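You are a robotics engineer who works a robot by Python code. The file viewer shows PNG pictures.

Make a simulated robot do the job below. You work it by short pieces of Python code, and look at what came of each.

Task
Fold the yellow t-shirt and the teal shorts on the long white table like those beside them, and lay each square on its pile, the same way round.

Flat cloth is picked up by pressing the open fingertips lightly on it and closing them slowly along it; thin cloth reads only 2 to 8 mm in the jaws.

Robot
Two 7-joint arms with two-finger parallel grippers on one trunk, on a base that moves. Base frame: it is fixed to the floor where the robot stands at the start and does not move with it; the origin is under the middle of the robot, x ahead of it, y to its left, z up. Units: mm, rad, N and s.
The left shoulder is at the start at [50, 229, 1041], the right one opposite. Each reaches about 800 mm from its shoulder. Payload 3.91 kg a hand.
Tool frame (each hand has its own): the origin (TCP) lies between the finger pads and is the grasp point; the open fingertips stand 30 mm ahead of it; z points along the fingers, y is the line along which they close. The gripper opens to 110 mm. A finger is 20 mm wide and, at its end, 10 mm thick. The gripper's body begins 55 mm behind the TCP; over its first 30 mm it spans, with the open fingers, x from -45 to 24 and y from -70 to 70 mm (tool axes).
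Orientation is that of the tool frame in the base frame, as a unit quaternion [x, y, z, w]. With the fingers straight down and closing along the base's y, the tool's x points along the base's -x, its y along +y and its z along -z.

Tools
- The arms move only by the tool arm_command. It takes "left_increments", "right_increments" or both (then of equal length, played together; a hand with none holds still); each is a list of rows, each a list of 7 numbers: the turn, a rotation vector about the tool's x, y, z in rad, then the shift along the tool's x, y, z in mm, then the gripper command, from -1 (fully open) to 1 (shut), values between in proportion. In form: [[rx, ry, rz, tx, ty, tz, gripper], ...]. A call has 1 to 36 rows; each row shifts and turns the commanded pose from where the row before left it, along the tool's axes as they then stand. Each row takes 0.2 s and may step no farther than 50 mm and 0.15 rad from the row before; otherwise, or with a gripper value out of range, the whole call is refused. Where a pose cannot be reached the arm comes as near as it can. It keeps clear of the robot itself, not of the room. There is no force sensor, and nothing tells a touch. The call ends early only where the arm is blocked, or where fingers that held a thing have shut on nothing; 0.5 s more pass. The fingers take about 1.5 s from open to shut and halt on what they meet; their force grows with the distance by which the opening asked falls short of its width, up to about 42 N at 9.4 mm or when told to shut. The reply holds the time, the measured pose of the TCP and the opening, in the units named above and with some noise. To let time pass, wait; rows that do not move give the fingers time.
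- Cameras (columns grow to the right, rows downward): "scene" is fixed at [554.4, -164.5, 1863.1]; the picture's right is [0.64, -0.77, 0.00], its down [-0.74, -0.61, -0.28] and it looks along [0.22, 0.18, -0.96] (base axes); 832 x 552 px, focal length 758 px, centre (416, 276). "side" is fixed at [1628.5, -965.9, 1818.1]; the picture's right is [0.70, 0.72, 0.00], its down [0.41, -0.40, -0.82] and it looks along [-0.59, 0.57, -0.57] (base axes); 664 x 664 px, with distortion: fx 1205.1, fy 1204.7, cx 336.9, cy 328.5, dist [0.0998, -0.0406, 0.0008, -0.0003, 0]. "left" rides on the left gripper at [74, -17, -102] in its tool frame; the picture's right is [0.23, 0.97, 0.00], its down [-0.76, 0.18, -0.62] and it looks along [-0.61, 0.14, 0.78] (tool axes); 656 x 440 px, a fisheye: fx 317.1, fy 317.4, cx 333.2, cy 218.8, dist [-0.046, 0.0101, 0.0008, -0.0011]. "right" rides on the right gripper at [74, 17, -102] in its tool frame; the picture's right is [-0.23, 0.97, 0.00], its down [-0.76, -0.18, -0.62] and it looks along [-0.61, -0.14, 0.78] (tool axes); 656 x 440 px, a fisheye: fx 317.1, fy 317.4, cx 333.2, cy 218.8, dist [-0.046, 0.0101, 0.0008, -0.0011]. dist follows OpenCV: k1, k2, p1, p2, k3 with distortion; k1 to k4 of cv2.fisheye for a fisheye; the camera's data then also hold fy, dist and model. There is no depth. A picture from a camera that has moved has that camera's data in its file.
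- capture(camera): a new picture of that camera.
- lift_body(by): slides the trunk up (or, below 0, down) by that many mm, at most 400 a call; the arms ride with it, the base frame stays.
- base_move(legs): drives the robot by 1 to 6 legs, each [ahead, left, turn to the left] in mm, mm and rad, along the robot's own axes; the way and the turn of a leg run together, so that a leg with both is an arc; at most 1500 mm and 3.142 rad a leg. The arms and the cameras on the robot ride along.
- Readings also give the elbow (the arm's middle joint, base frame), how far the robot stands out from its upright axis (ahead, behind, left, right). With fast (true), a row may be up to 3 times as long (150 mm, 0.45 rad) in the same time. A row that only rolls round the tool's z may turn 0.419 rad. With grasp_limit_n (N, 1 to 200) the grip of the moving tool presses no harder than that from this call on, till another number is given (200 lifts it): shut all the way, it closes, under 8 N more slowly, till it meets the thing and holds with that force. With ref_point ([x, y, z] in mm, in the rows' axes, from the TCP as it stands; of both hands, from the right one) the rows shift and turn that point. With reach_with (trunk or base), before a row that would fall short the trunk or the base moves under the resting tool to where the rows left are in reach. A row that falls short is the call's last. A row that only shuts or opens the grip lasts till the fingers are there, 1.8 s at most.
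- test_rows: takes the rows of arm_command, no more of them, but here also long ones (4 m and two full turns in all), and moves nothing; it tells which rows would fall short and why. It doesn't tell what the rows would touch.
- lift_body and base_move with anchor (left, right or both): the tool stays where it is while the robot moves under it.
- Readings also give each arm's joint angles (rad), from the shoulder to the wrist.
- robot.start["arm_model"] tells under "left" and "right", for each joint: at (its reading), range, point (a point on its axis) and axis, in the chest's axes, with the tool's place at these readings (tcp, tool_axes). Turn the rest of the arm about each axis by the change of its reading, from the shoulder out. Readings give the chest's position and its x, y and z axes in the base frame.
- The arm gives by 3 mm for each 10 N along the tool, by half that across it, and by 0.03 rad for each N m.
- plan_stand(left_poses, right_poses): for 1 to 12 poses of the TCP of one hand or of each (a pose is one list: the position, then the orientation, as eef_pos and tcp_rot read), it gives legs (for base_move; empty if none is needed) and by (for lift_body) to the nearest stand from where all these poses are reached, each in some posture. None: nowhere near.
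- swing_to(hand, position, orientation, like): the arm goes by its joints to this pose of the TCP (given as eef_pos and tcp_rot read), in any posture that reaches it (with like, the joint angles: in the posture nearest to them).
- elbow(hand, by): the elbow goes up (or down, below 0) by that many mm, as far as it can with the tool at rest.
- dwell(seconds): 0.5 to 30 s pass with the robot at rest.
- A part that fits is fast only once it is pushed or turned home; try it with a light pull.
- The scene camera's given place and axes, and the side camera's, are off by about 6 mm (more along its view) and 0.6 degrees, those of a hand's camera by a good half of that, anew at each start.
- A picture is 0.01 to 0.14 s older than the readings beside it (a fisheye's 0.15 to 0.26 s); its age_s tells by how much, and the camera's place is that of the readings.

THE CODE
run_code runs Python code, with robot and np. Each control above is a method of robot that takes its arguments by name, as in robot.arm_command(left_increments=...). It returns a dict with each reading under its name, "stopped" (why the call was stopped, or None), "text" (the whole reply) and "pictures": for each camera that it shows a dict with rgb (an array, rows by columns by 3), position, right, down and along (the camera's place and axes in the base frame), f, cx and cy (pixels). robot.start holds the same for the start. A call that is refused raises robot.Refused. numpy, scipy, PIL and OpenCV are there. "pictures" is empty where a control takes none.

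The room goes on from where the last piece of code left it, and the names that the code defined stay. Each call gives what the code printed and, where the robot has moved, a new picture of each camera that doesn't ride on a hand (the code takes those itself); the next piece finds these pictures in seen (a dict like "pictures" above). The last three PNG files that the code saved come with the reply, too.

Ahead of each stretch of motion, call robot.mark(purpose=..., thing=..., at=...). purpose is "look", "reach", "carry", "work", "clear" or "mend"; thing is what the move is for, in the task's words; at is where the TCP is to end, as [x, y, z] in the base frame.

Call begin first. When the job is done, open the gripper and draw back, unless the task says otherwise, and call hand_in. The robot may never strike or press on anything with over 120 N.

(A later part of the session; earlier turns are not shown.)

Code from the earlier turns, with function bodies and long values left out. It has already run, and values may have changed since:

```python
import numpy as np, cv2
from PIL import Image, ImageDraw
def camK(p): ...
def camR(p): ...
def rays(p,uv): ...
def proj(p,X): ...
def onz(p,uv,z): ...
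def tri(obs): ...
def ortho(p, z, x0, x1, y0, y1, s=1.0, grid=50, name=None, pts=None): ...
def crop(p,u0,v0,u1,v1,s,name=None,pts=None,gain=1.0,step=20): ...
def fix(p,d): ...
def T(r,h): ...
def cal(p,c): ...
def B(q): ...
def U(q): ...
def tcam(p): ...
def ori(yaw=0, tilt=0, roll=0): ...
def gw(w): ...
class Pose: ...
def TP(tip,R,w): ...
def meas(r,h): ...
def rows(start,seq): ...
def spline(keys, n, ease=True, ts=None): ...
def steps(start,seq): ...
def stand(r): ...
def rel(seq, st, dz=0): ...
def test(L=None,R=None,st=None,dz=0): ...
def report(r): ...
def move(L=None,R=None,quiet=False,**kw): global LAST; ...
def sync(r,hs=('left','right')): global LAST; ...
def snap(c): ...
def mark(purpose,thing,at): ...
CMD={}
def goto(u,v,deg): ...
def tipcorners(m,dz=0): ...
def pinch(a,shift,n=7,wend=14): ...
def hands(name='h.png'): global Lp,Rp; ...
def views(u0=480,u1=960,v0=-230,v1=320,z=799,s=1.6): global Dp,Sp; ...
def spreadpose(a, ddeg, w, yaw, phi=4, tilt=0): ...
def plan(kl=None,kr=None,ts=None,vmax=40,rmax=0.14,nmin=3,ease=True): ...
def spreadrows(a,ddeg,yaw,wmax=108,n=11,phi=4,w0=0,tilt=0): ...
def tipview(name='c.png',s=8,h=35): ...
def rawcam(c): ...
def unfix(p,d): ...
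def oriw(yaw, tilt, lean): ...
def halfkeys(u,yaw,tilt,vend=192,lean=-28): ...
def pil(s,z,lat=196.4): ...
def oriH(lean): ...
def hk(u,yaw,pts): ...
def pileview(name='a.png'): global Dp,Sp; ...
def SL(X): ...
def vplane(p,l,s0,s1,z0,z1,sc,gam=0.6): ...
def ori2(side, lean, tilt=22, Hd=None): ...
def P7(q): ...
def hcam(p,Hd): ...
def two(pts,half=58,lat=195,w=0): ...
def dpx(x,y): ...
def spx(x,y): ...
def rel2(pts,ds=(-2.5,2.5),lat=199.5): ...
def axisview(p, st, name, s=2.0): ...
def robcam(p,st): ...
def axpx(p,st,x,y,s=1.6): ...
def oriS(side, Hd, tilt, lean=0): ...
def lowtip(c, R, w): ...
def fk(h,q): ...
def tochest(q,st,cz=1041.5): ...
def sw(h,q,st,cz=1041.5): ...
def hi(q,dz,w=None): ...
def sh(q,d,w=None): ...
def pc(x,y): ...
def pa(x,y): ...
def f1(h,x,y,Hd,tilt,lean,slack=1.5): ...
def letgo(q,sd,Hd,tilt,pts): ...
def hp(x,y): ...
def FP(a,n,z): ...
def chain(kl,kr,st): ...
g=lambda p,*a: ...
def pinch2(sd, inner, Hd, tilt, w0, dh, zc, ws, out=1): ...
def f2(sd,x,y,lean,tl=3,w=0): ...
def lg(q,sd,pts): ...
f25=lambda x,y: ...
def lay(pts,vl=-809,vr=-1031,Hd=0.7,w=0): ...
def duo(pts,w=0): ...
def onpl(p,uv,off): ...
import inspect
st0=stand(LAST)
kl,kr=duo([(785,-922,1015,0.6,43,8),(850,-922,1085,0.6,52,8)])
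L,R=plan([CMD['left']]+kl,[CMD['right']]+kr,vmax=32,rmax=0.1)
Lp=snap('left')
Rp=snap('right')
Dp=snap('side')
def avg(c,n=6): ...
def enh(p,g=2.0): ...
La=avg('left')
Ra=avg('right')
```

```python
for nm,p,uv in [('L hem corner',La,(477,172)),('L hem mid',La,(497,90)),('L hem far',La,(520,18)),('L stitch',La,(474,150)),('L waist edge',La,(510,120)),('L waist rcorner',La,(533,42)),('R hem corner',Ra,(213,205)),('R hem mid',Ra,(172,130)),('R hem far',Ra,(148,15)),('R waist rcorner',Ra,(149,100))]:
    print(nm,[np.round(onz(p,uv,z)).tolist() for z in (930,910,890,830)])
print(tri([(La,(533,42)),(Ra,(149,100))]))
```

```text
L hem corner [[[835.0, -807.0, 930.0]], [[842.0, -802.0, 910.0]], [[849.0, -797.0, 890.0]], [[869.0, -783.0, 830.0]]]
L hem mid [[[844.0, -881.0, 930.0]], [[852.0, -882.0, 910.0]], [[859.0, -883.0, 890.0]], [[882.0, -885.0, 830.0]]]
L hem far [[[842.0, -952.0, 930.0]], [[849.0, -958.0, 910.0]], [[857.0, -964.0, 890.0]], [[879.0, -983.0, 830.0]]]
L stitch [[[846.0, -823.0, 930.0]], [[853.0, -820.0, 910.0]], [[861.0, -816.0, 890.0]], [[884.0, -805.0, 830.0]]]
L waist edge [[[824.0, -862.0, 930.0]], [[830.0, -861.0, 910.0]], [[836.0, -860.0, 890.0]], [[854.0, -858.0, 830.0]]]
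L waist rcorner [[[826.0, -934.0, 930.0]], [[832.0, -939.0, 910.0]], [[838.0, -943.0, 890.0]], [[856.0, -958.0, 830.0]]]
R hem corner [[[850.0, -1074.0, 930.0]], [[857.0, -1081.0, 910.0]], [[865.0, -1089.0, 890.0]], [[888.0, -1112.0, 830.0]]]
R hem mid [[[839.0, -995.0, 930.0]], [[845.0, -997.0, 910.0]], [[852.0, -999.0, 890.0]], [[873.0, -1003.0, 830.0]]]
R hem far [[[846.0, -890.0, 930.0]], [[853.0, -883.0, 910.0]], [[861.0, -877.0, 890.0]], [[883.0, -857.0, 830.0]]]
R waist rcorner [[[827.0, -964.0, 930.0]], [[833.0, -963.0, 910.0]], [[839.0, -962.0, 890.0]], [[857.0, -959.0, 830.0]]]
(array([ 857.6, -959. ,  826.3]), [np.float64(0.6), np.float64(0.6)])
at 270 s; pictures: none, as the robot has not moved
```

```python
mark('mend','teal shorts',(775,-922,968))
kl,kr=duo([(930,-922,1088,0.6,56,8),(995,-922,1066,0.6,60,8)])
L1,R1=plan([CMD['left']]+kl,[CMD['right']]+kr,vmax=30,rmax=0.1)
kl2,kr2=duo([(995,-922,1066,0.6,60,8),(968,-922,1048,0.6,59,8),(932,-922,1020,0.6,56,8),(888,-922,980,0.6,52,8),(835,-922,973,0.6,47,8),(775,-922,968,0.6,42,8)])
L2,R2=plan(kl2,kr2,vmax=24,rmax=0.1)
L=L1+L2;R=R1+R2
print(len(L)); 
for q in L: print(q)
print(test([CMD['left']]+L,[CMD['right']]+R,st=st0))
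```

```text
20
tip [ 866.4 -811.  1086.5] z-axis [ 79. -13. -60.] y-axis [-60.  -1. -80.] w 0.0
tip [ 892.9 -811.  1087.7] z-axis [ 80. -13. -58.] y-axis [-59.  -1. -81.] w 0.0
tip [ 923.3 -811.  1088. ] z-axis [ 82. -13. -56.] y-axis [-56.  -1. -83.] w 0.0
tip [ 953.  -811.  1084.1] z-axis [ 84. -13. -53.] y-axis [-54.  -1. -84.] w 0.0
tip [ 977.8 -811.  1074.1] z-axis [ 85. -13. -51.] y-axis [-52.  -1. -86.] w 0.0
tip [ 993.8 -811.  1066. ] z-axis [ 86. -13. -50.] y-axis [-50.  -1. -87.] w 0.0
tip [ 985.3 -811.  1060.6] z-axis [ 86. -13. -50.] y-axis [-50.  -1. -86.] w 0.0
tip [ 973.9 -811.  1053. ] z-axis [ 85. -13. -51.] y-axis [-51.  -1. -86.] w 0.0
tip [ 960.3 -811.  1043.2] z-axis [ 85. -13. -52.] y-axis [-52.  -1. -85.] w 0.0
tip [ 945.1 -811.  1031.6] z-axis [ 83. -13. -54.] y-axis [-54.  -1. -84.] w 0.0
tip [ 928.9 -811.  1018.3] z-axis [ 82. -13. -56.] y-axis [-56.  -1. -83.] w 0.0
tip [ 913.  -811.  1000.9] z-axis [ 81. -13. -58.] y-axis [-58.  -1. -81.] w 0.0
tip [ 896.5 -811.   984.6] z-axis [ 79. -13. -60.] y-axis [-60.  -1. -80.] w 0.0
tip [ 877.1 -811.   977.9] z-axis [ 77. -13. -62.] y-axis [-63.  -1. -78.] w 0.0
tip [ 854.8 -811.   975. ] z-axis [ 75. -13. -65.] y-axis [-66.  -1. -75.] w 0.0
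tip [ 833.3 -811.   972.9] z-axis [ 73. -13. -68.] y-axis [-68.  -1. -73.] w 0.0
tip [ 814.3 -811.   971.1] z-axis [ 71. -13. -70.] y-axis [-70.  -1. -71.] w 0.0
tip [ 797.6 -811.   969.6] z-axis [ 69. -13. -71.] y-axis [-72.  -1. -69.] w 0.0
tip [ 783.9 -811.   968.6] z-axis [ 67. -13. -73.] y-axis [-73.  -1. -68.] w 0.0
tip [ 773.8 -811.   968. ] z-axis [ 66. -13. -74.] y-axis [-74.  -1. -67.] w 0.0
every row is in reach
at 270 s; pictures: scene, side
```

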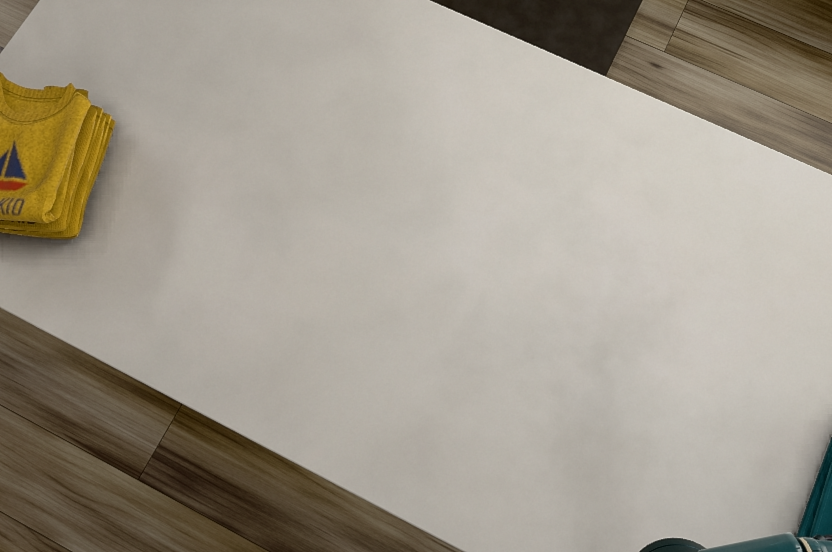

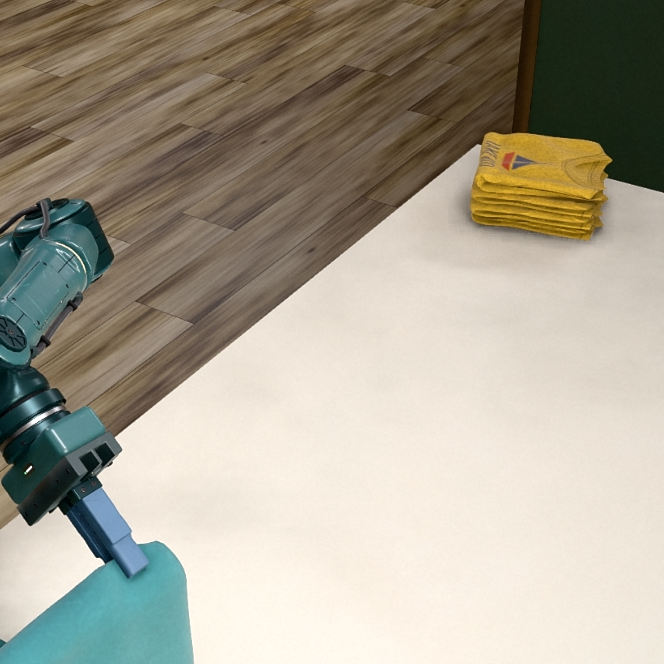

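```python
kl2,kr2=duo([(995,-922,1066,0.6,60,8),(968,-922,1048,0.6,59,8),(932,-922,1020,0.6,57,8),(888,-922,981,0.6,54,8),(835,-922,974,0.6,51,8),(775,-922,968,0.6,48,8)])
L2,R2=plan(kl2,kr2,vmax=24,rmax=0.1)
L=L1+L2;R=R1+R2
t=test([CMD['left']]+L,[CMD['right']]+R,st=st0); print(t)
if t.startswith('every'):
    r=move(L,R)
    La=avg('left',3); Ra=avg('right',3)
    Image.fromarray(np.hstack([enh(La,1.3)['rgb'],enh(Ra,1.3)['rgb']])).resize((1968,660),Image.LANCZOS).save('h.png')
    Image.fromarray(np.hstack([ortho(enh(La,1.5),826,600,1020,-1140,-700,2.0,50),ortho(enh(Ra,1.5),826,600,1020,-1140,-700,2.0,50)])).save('o.png')
    print(La['position'],Ra['position'])
```

```text
every row is in reach
t 274.4 stopped None stand [ 214.4 -899.7   -2. ] chest z 1042.4
left tip [ 773.8 -810.6  968. ] z-axis [ 74. -13. -66.] y-axis [-67.  -1. -74.] w 6.0 | err [-0.1  0.4 -0. ] rot 0.003 | q [1.88, 0.7, -1.69, 1.99, -2.12, 1.23, -0.16] elb [ 515.5 -496.8 1116. ]
right tip [  775.7 -1032.8   968.7] z-axis [ 73.  15. -66.] y-axis [67.  0. 74.] w 7.0 | err [-0.5  0.2  0.7] rot 0.004 | q [2.0, 0.73, -1.85, 1.96, -2.05, 1.04, -0.23] elb [  472.7 -1329.4  1139.8]
[ 679.7 -869.8 1081.2] [ 682.2 -974.9 1078.3]
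at 275 s; pictures: scene, side, h.png, o.png
```

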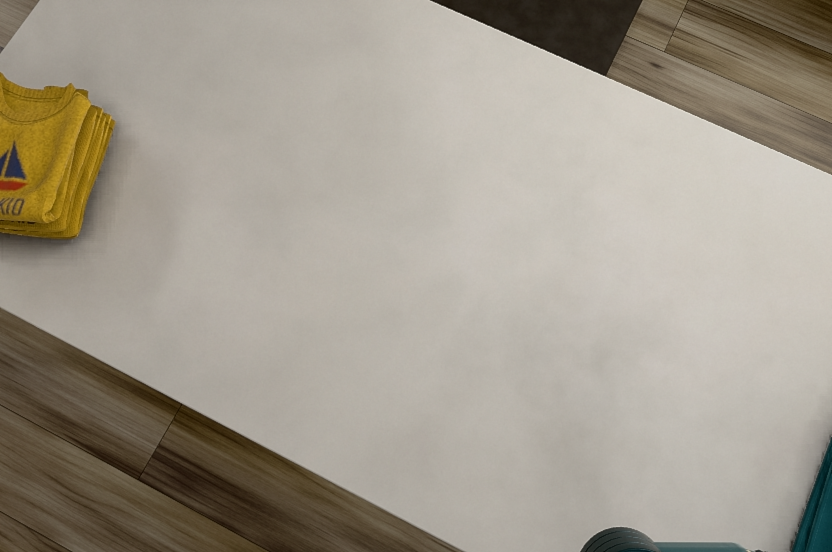

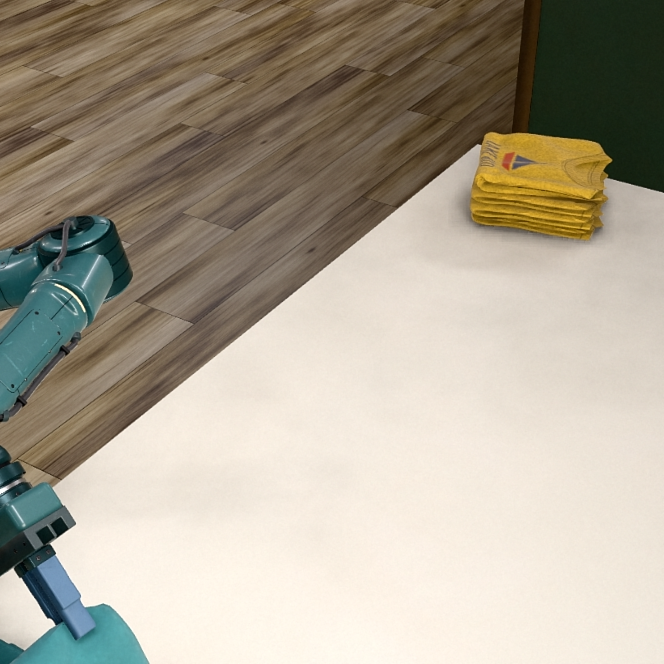

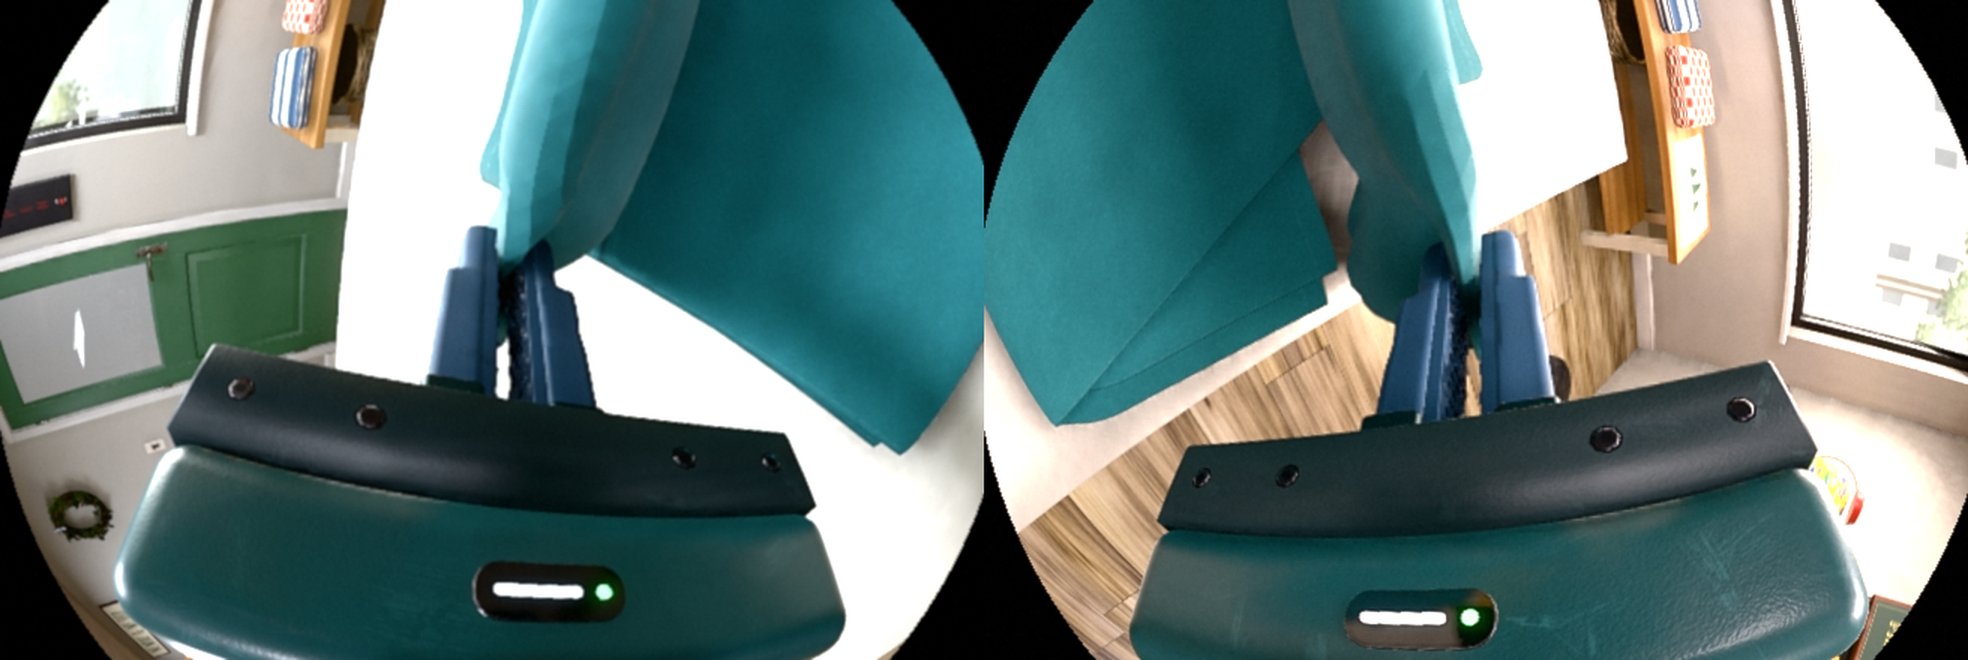

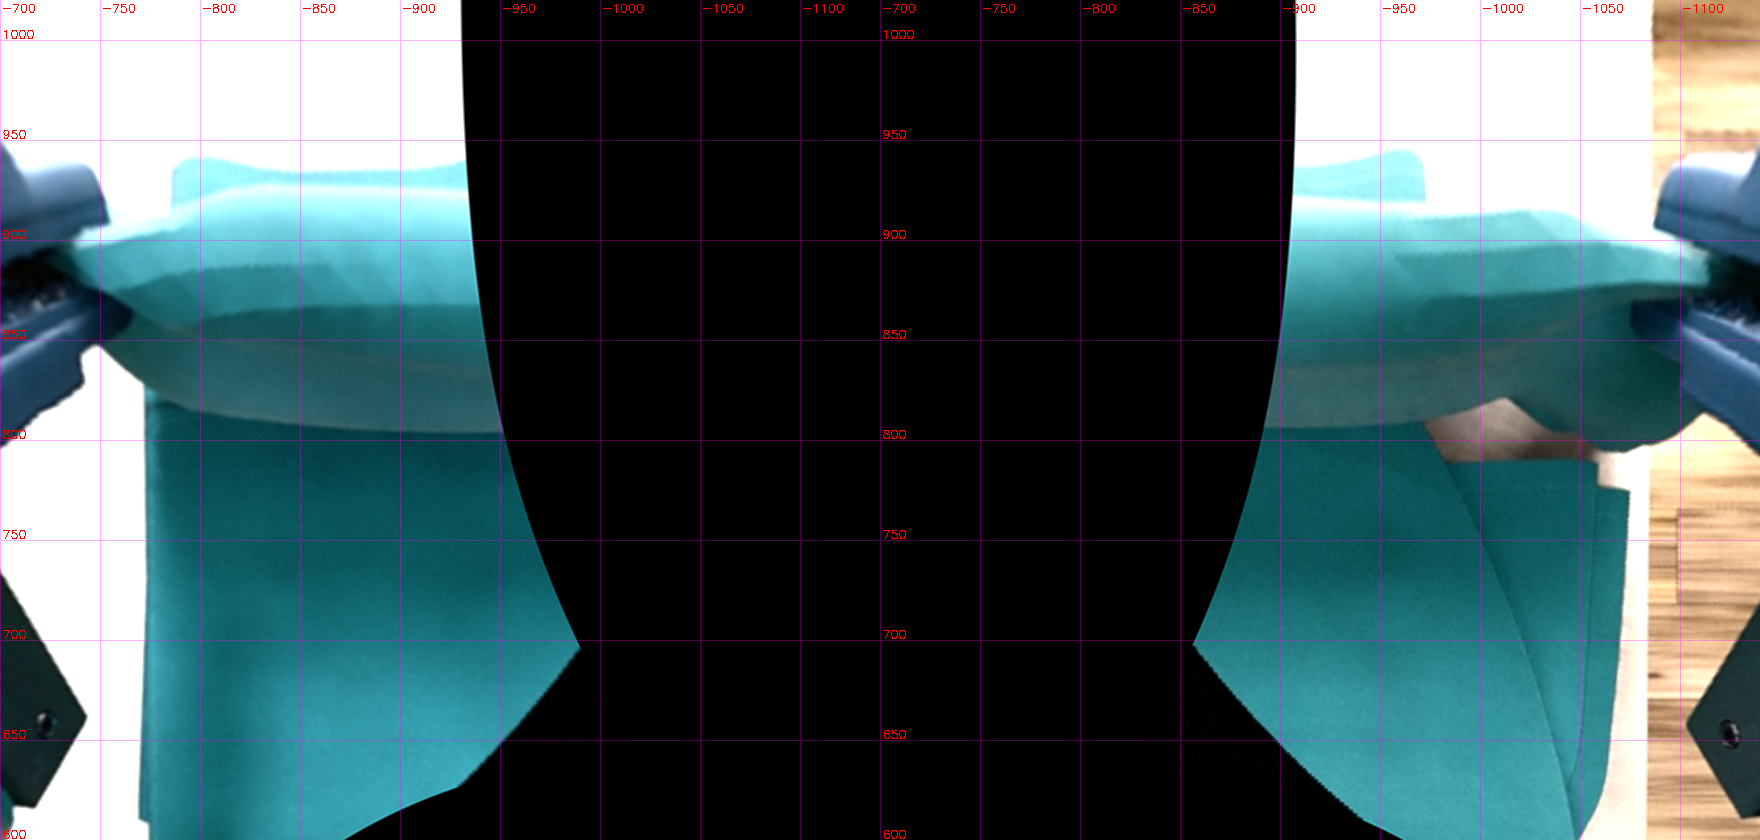

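```python
mark('carry','teal shorts',(614,-921,848))
kl,kr=duo([(712,-922,938,0.6,39,8),(655,-921.5,889,0.6,29,8),(614,-921,848,0.6,20,8)])
L,R=plan([CMD['left']]+kl,[CMD['right']]+kr,vmax=26,rmax=0.1)
t=test([CMD['left']]+L,[CMD['right']]+R,st=st0); print(t,len(L))
if t.startswith('every'):
    r=move(L,R)
    La=avg('left',3); Ra=avg('right',3)
    Image.fromarray(np.hstack([enh(La,1.1)['rgb'],enh(Ra,1.1)['rgb']])).resize((1968,660),Image.LANCZOS).save('h.png')
    Image.fromarray(np.hstack([ortho(enh(La,1.1),830,540,960,-1140,-700,2.0,50),ortho(enh(Ra,1.1),830,540,960,-1140,-700,2.0,50)])).save('o.png')
    print(La['position'],Ra['position'])
```

```text
every row is in reach 10
t 277.3 stopped None stand [ 214.4 -899.7   -2. ] chest z 1042.5
left tip [ 612.5 -810.3  849.1] z-axis [ 34. -14. -93.] y-axis [-94.  -1. -34.] w 6.0 | err [-0.4 -0.3  1.1] rot 0.003 | q [1.75, 0.76, -1.72, 2.29, -1.84, 1.33, 0.03] elb [ 511.6 -482.6 1082.9]
right tip [  615.3 -1032.3   849.4] z-axis [ 34.  14. -93.] y-axis [94.  1. 34.] w 7.0 | err [ 0.1 -0.3  1.4] rot 0.005 | q [1.94, 0.8, -1.92, 2.27, -1.77, 1.15, -0.12] elb [  464.7 -1345.8  1118.9]
[ 582.  -868.6  993.7] [ 584.3 -973.   989.9]
at 277 s; pictures: scene, side, h.png, o.png
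```

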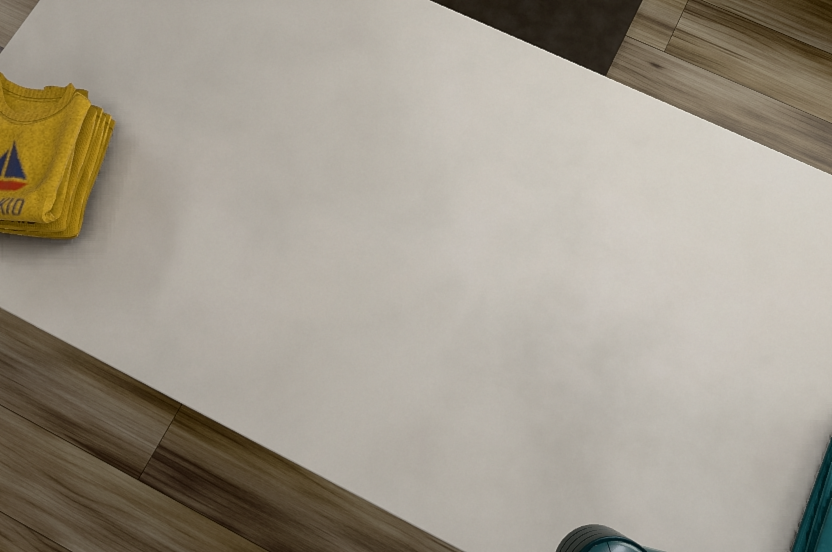

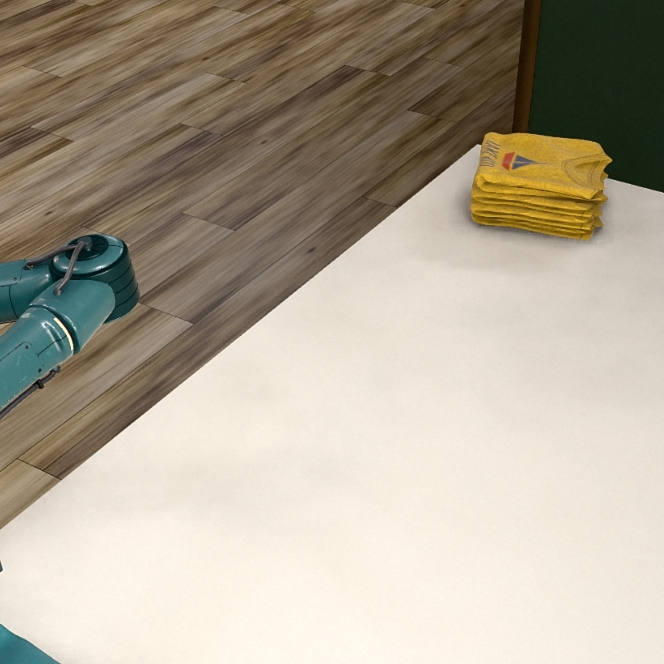

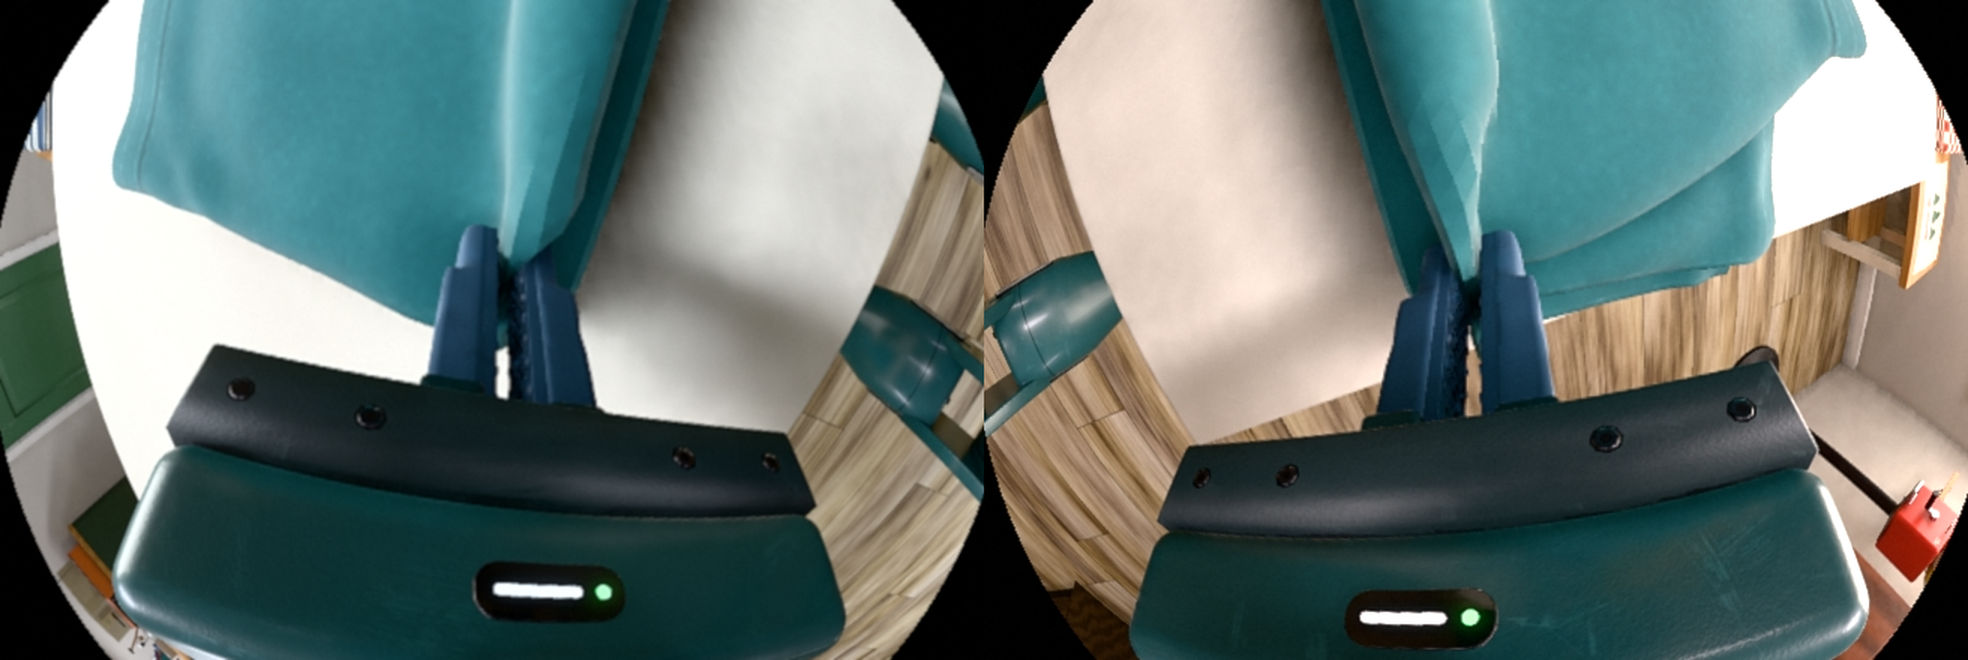

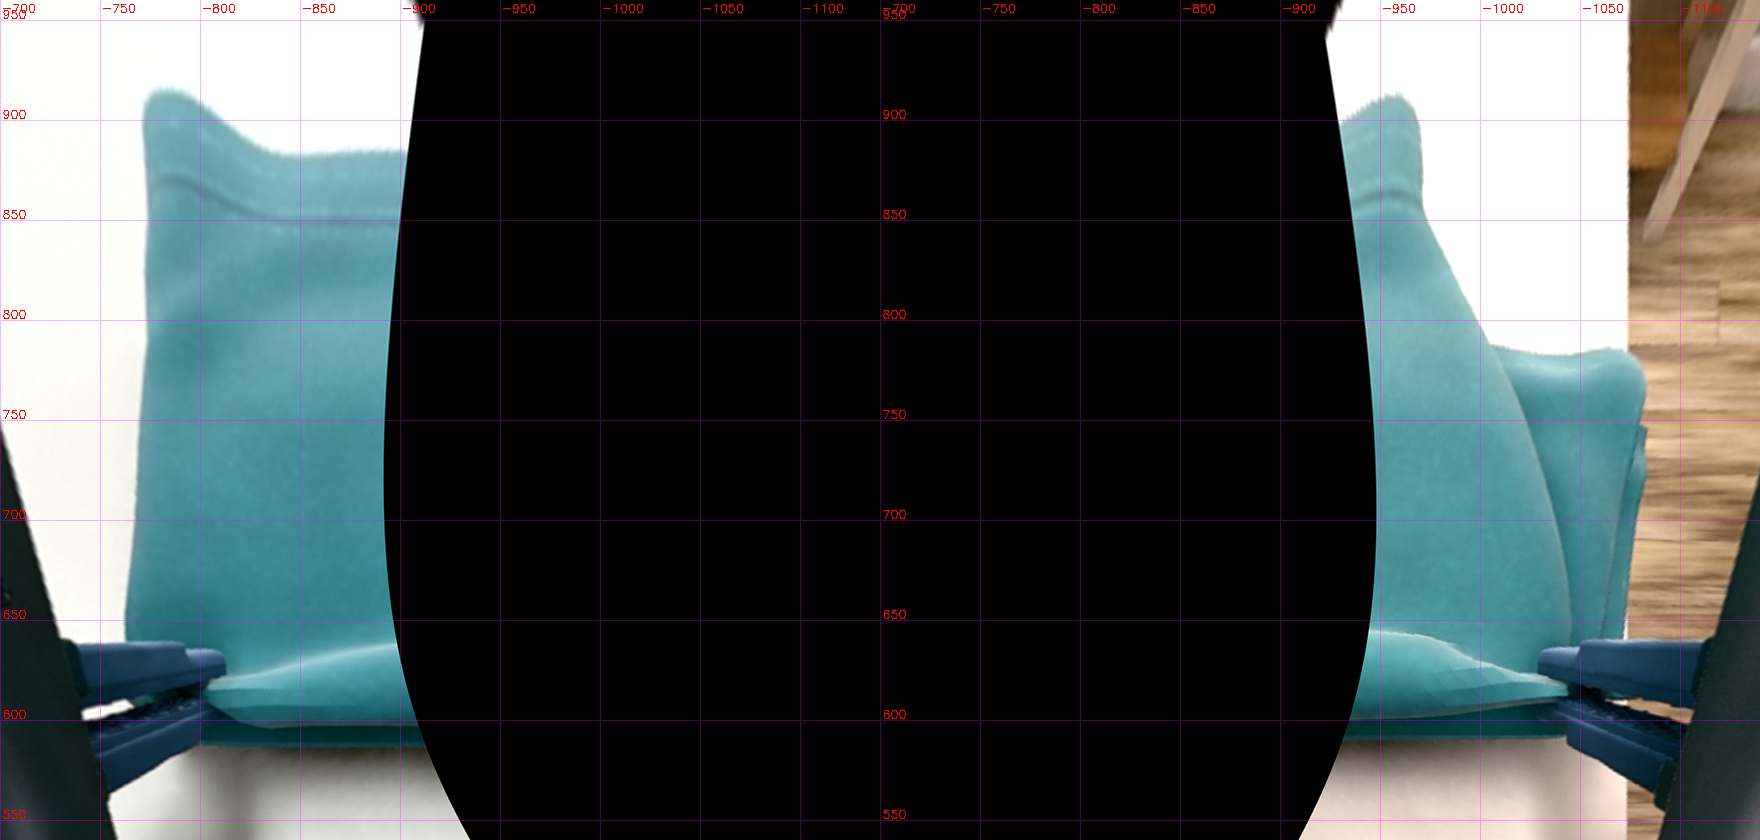

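```python
La=avg('left',6); Ra=avg('right',6)
def st_(p,lo=70,hi_=190):
    q=p.copy(); g=p['rgb'][...,1]; g=np.clip((g-lo)/(hi_-lo)*255,0,255); q['rgb']=np.dstack([g,g,g]).astype(np.uint8); return q
Image.fromarray(np.hstack([crop(st_(La),60,0,300,230,4.0,step=20),crop(st_(Ra),360,0,600,230,4.0,step=20)])).save('h.png')
```

```text
at 277 s; pictures: h.png
```

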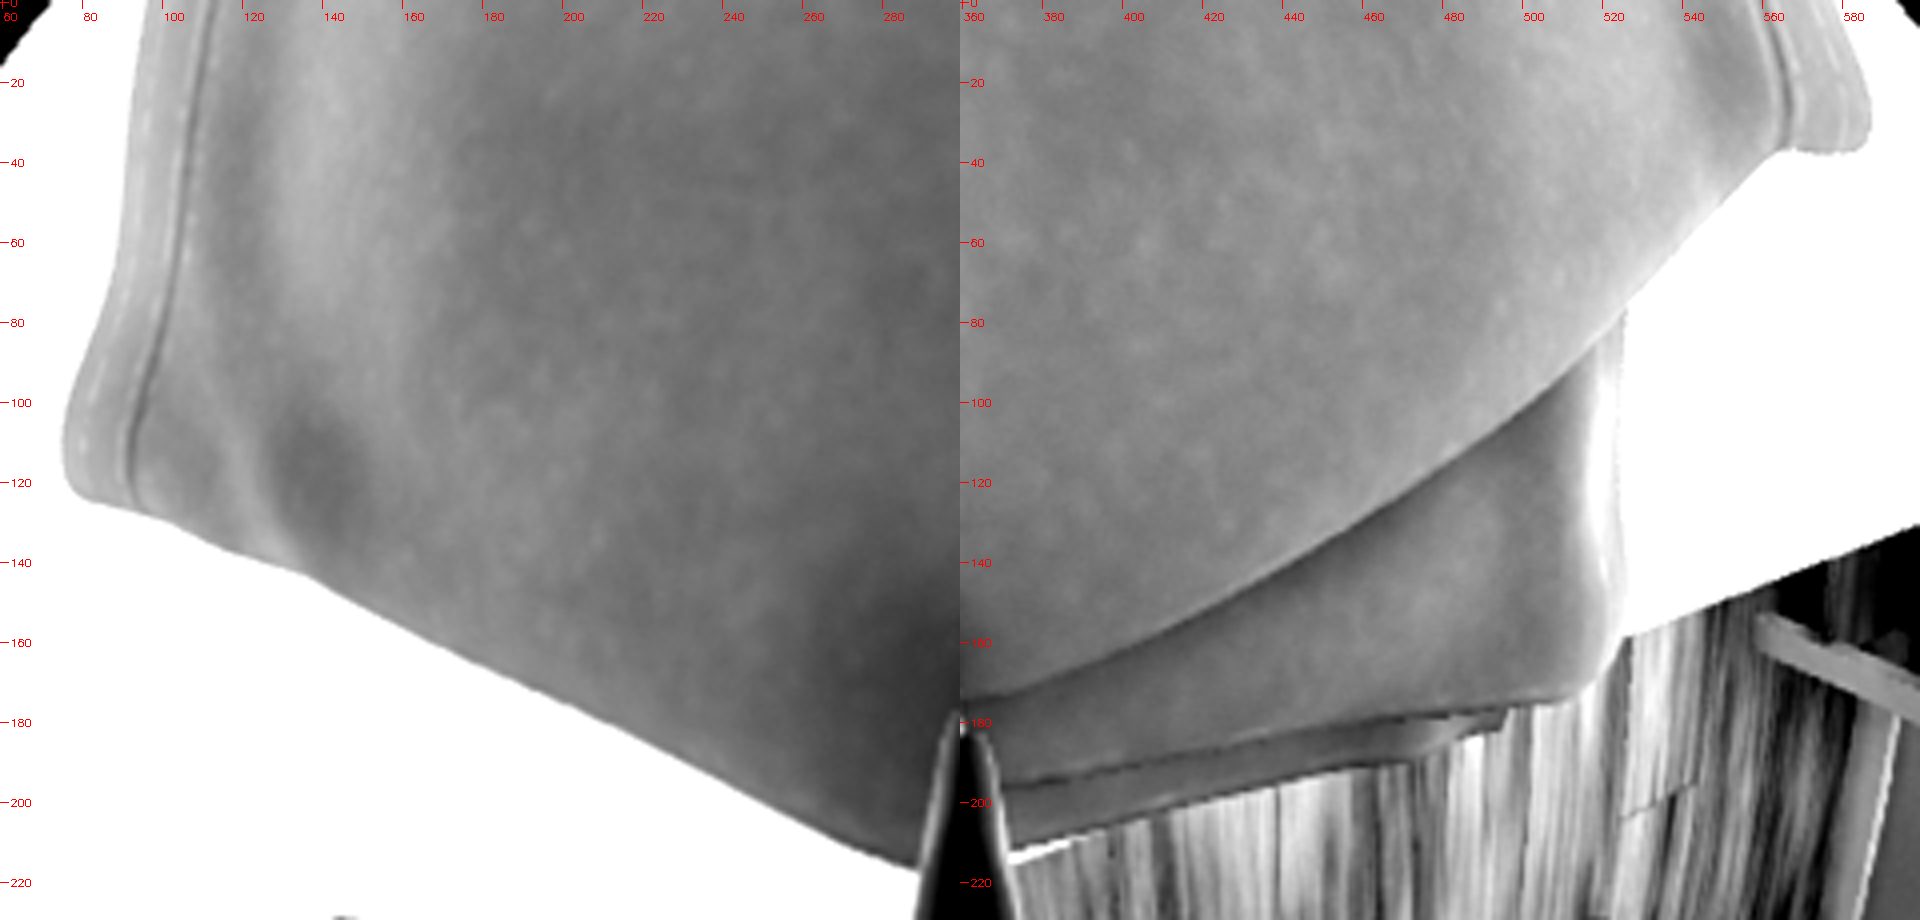

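```python
def dw(pts):
    a=[];b=[]
    for p in pts:
        l,r_=duo([p[:6]],w=p[6]); a+=l; b+=r_
    return a,b
v0=-921
L,R=dw([(612,v0,846,0.6,22,8,0),(610,v0,844,0.6,24,8,0),(609,v0,844,0.6,24,8,28),(608,v0,844,0.6,24,8,28),(606,v0,845,0.6,24,8,28)])
kl,kr=dw([(606,v0,845,0.6,24,8,28),(592,v0,856,0.6,22,8,28),(577,v0,880,0.6,17,8,30),(580,v0,935,0.6,13,8,40),(600,v0,1000,0.6,14,8,50)])
L2,R2=plan(kl,kr,vmax=34,rmax=0.1)
L+=L2;R+=R2
for q in L: print(q, round(sw('left',q,st0)))
t=test([CMD['left']]+L,[CMD['right']]+R,st=st0); print(t,len(L))
```

```text
tip [ 610.8 -810.   846. ] z-axis [ 37. -14. -92.] y-axis [-93.  -1. -37.] w 0.0 278
tip [ 608.8 -810.   844. ] z-axis [ 40. -13. -90.] y-axis [-91.  -1. -41.] w 0.0 270
tip [ 607.8 -810.   844. ] z-axis [ 40. -13. -90.] y-axis [-91.  -1. -41.] w 28.0 269
tip [ 606.8 -810.   844. ] z-axis [ 40. -13. -90.] y-axis [-91.  -1. -41.] w 28.0 268
tip [ 604.8 -810.   845. ] z-axis [ 40. -13. -90.] y-axis [-91.  -1. -41.] w 28.0 267
tip [ 592.  -810.   854.8] z-axis [ 38. -14. -92.] y-axis [-93.  -1. -38.] w 28.0 261
tip [ 576.9 -810.   874.6] z-axis [ 31. -14. -94.] y-axis [-95.  -1. -31.] w 29.6 263
tip [ 576.5 -810.   902.5] z-axis [ 26. -14. -96.] y-axis [-96.  -1. -26.] w 34.2 278
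tip [ 578.7 -810.   933.8] z-axis [ 23. -14. -96.] y-axis [-97.  -1. -23.] w 39.8 297
tip [ 584.1 -810.   961.9] z-axis [ 23. -14. -96.] y-axis [-97.  -1. -23.] w 44.1 312
tip [ 592.3 -810.   985. ] z-axis [ 24. -14. -96.] y-axis [-97.  -1. -24.] w 47.6 328
tip [ 598.8 -810.  1000. ] z-axis [ 24. -14. -96.] y-axis [-97.  -1. -24.] w 50.0 340
every row is in reach 12
at 277 s; pictures: scene, side
```

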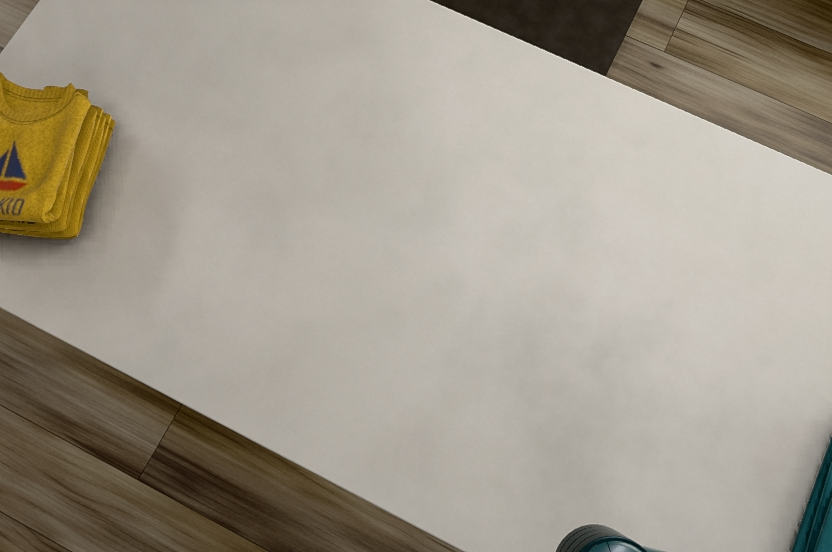

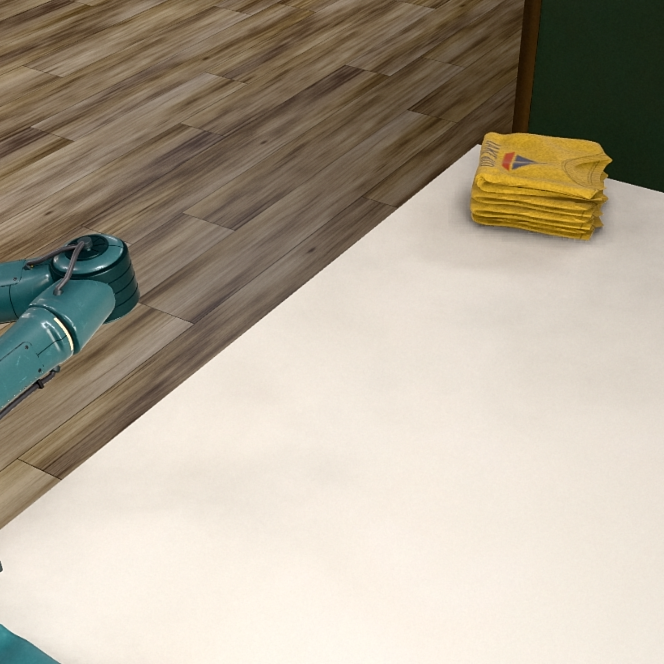

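```python
mark('clear','teal shorts',(579,-921,934))
r=move(L[:9],R[:9])
La=avg('left',3); Ra=avg('right',3)
Image.fromarray(np.hstack([enh(La,1.1)['rgb'],enh(Ra,1.1)['rgb']])).resize((1968,660),Image.LANCZOS).save('h.png')
Image.fromarray(np.hstack([ortho(enh(La,1.1),830,540,960,-1140,-700,2.0,50),ortho(enh(Ra,1.1),830,540,960,-1140,-700,2.0,50)])).save('o.png')
print(La['position'],Ra['position'])
```

```text
t 280.3 stopped None stand [ 214.4 -899.7   -2. ] chest z 1042.4
left tip [ 578.2 -810.4  934.6] z-axis [ 22. -14. -96.] y-axis [-97.  -1. -22.] w 39.8 | err [-0.6 -0.4  0.8] rot 0.004 | q [1.92, 0.76, -1.54, 2.25, -1.42, 1.47, -0.03] elb [ 500.7 -481.1 1124.9]
right tip [  579.8 -1031.8   935. ] z-axis [ 22.  14. -96.] y-axis [97.  1. 23.] w 39.5 | err [-1.3  0.2  1.2] rot 0.002 | q [2.09, 0.82, -1.74, 2.24, -1.35, 1.34, -0.23] elb [  444.  -1351.2  1151.8]
[ 565.5 -868.  1082. ] [ 565.9 -973.1 1078.4]
at 280 s; pictures: scene, side, h.png, o.png
```

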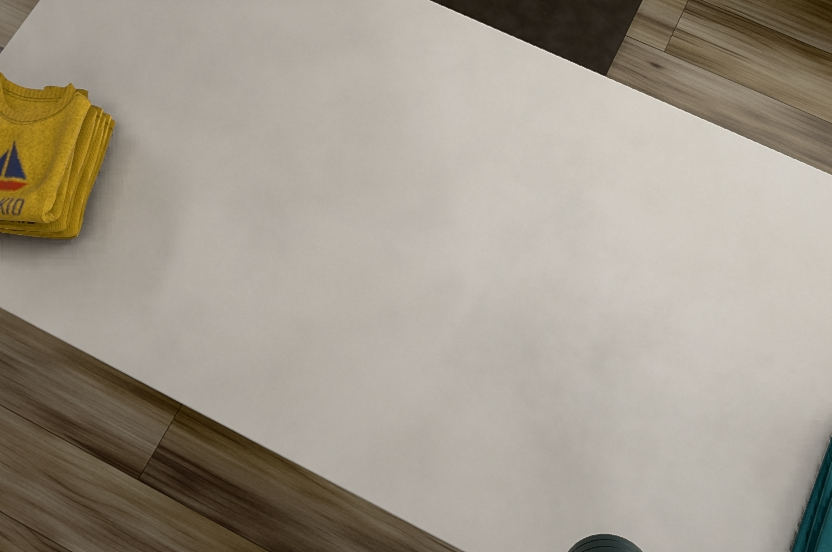

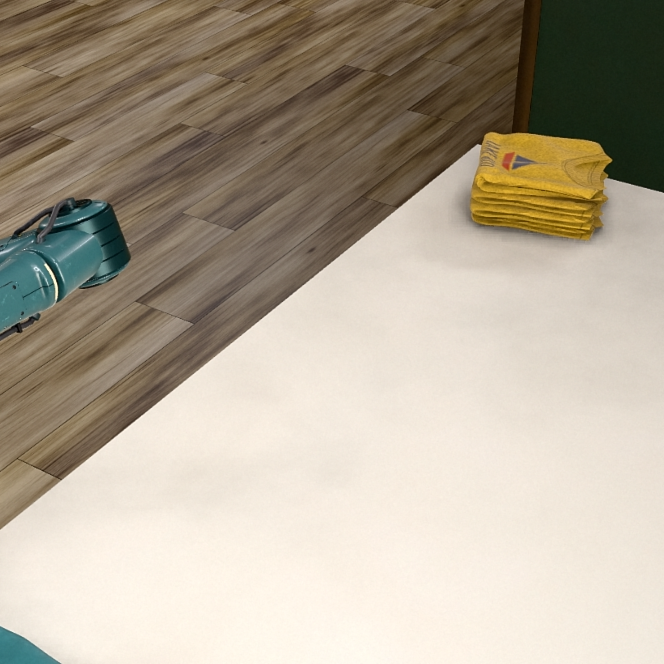

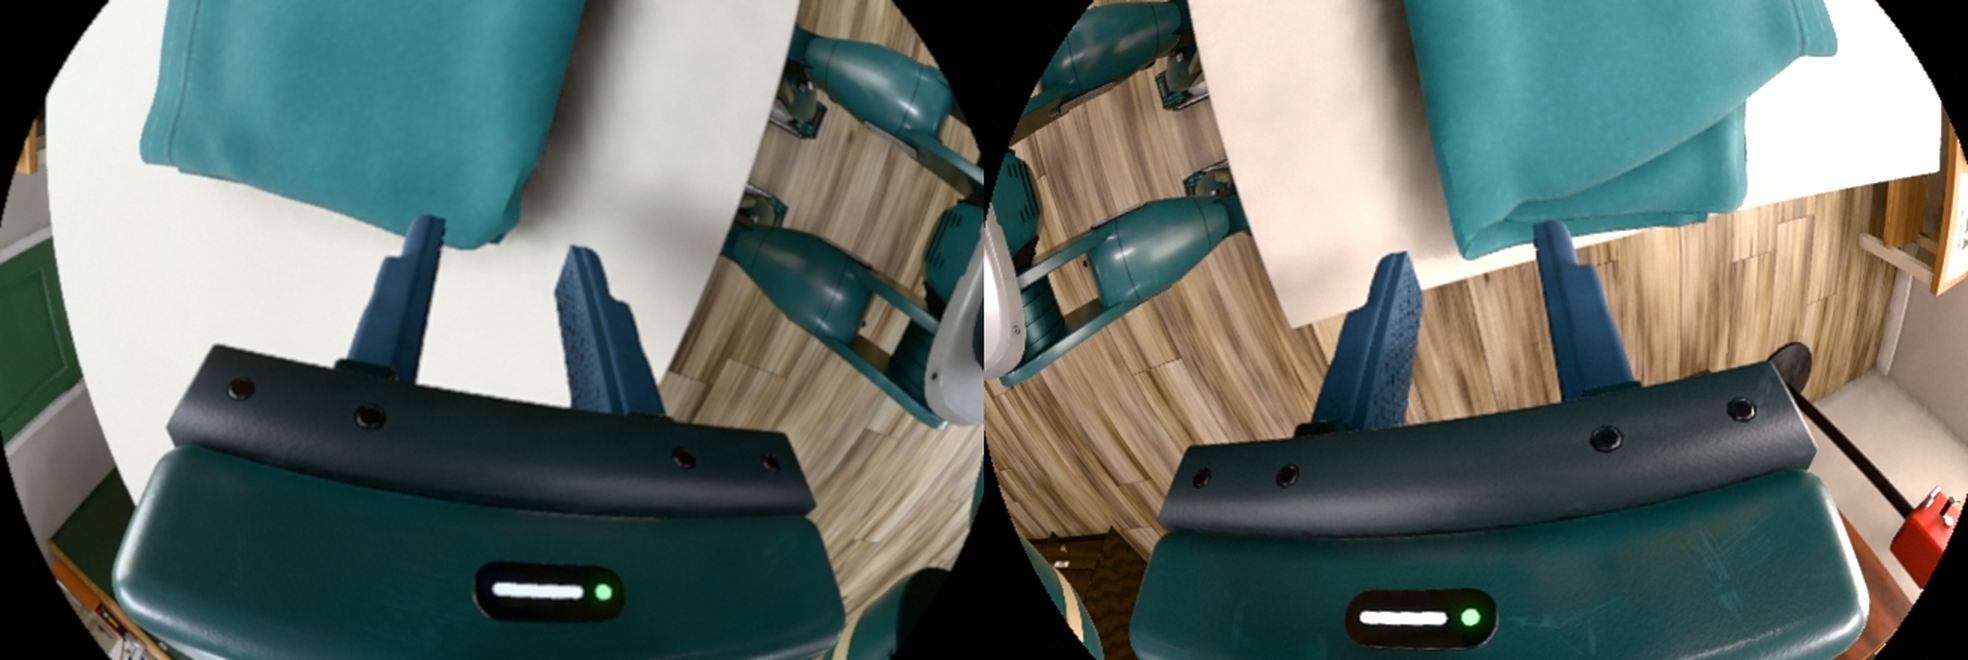

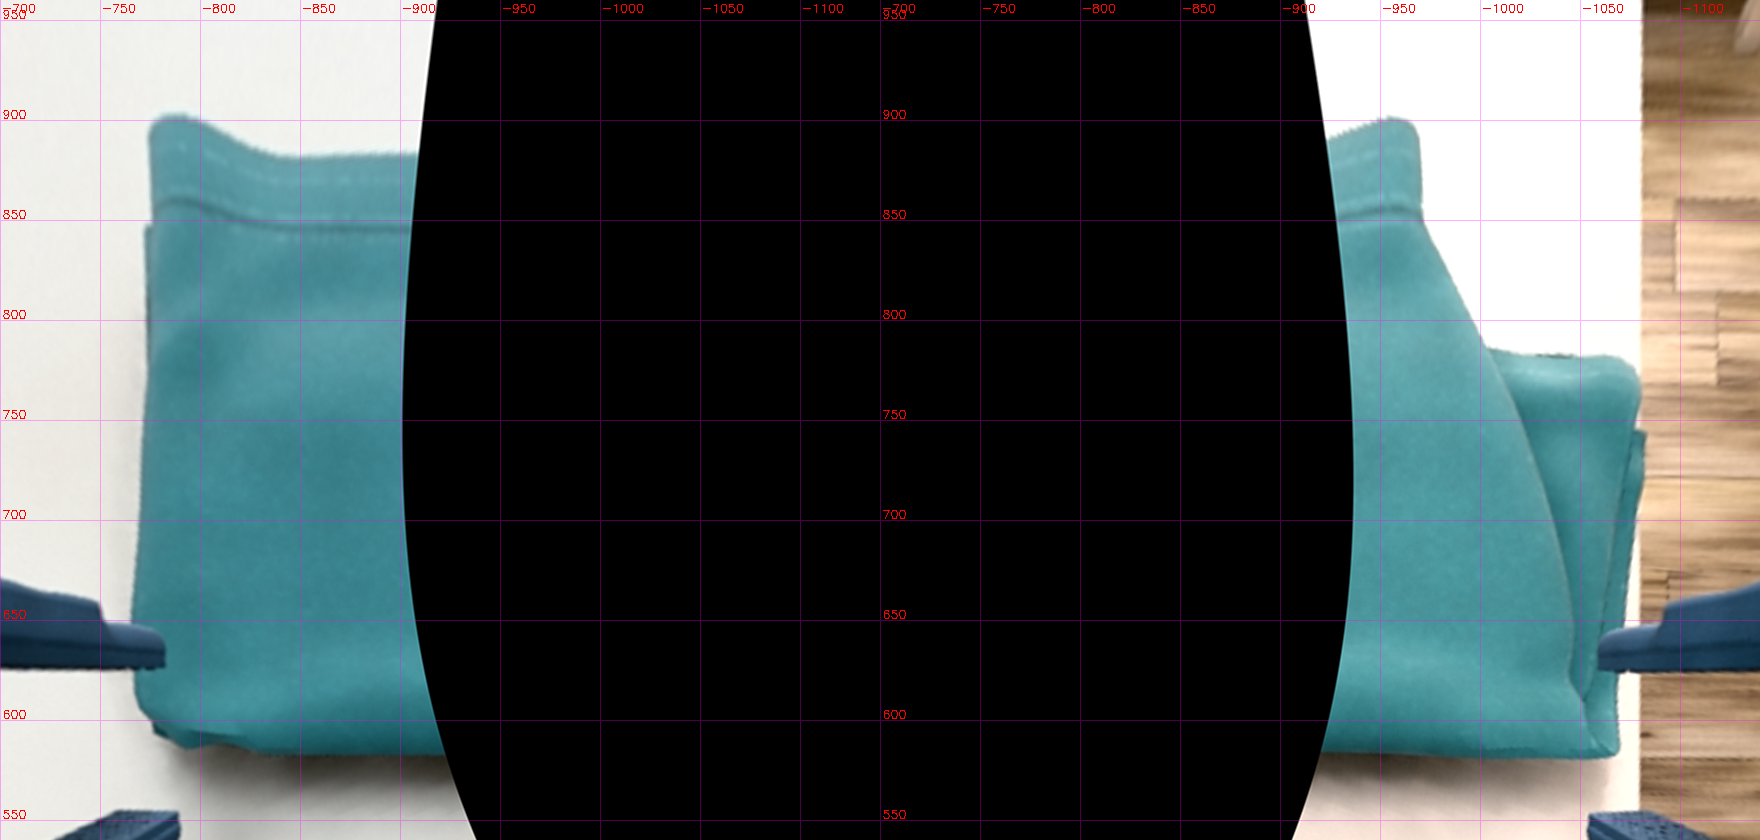

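```python
L0a,R0a=avg('left',6),avg('right',6)
kl,kr=dw([(660,v0,985,0.6,10,13,50),(790,v0,1000,0.6,8,18,60)])
L,R=plan([CMD['left']]+kl,[CMD['right']]+kr,vmax=40,rmax=0.1)
t=test([CMD['left']]+L,[CMD['right']]+R,st=st0); print(t,len(L), sw('left',L[-1],st0))
if t.startswith('every'):
    mark('look','teal shorts',(790,-921,1000))
    r=move(L,R)
    L1a=avg('left',6); R1a=avg('right',6)
    Image.fromarray(np.hstack([enh(L1a,1.1)['rgb'],enh(R1a,1.1)['rgb']])).resize((1968,660),Image.LANCZOS).save('h.png')
    Image.fromarray(np.hstack([ortho(enh(L1a,1.1),830,540,960,-1140,-700,2.0,50),ortho(enh(R1a,1.1),830,540,960,-1140,-700,2.0,50)])).save('o.png')
    print(L1a['position'],R1a['position'])
```

```text
every row is in reach 7 519
t 282.3 stopped None stand [ 214.4 -899.7   -2. ] chest z 1042.2
left tip [ 788.7 -810.1  999.9] z-axis [ 13. -31. -94.] y-axis [-99.  -1. -14.] w 59.8 | err [-0.1 -0.  -0.1] rot 0.003 | q [1.85, 0.5, -1.49, 1.23, -1.29, 1.53, -0.77] elb [ 545.3 -550.2 1120.9]
right tip [  790.7 -1032.   1000.6] z-axis [ 13.  31. -94.] y-axis [99.  1. 14.] w 58.2 | err [-0.4  0.   0.6] rot 0.005 | q [1.94, 0.47, -1.67, 1.14, -1.13, 1.48, -0.95] elb [  518.  -1261.1  1142.9]
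[ 787.8 -841.6 1155.5] [ 788.5 -997.7 1152.2]
at 282 s; pictures: scene, side, h.png, o.png
```

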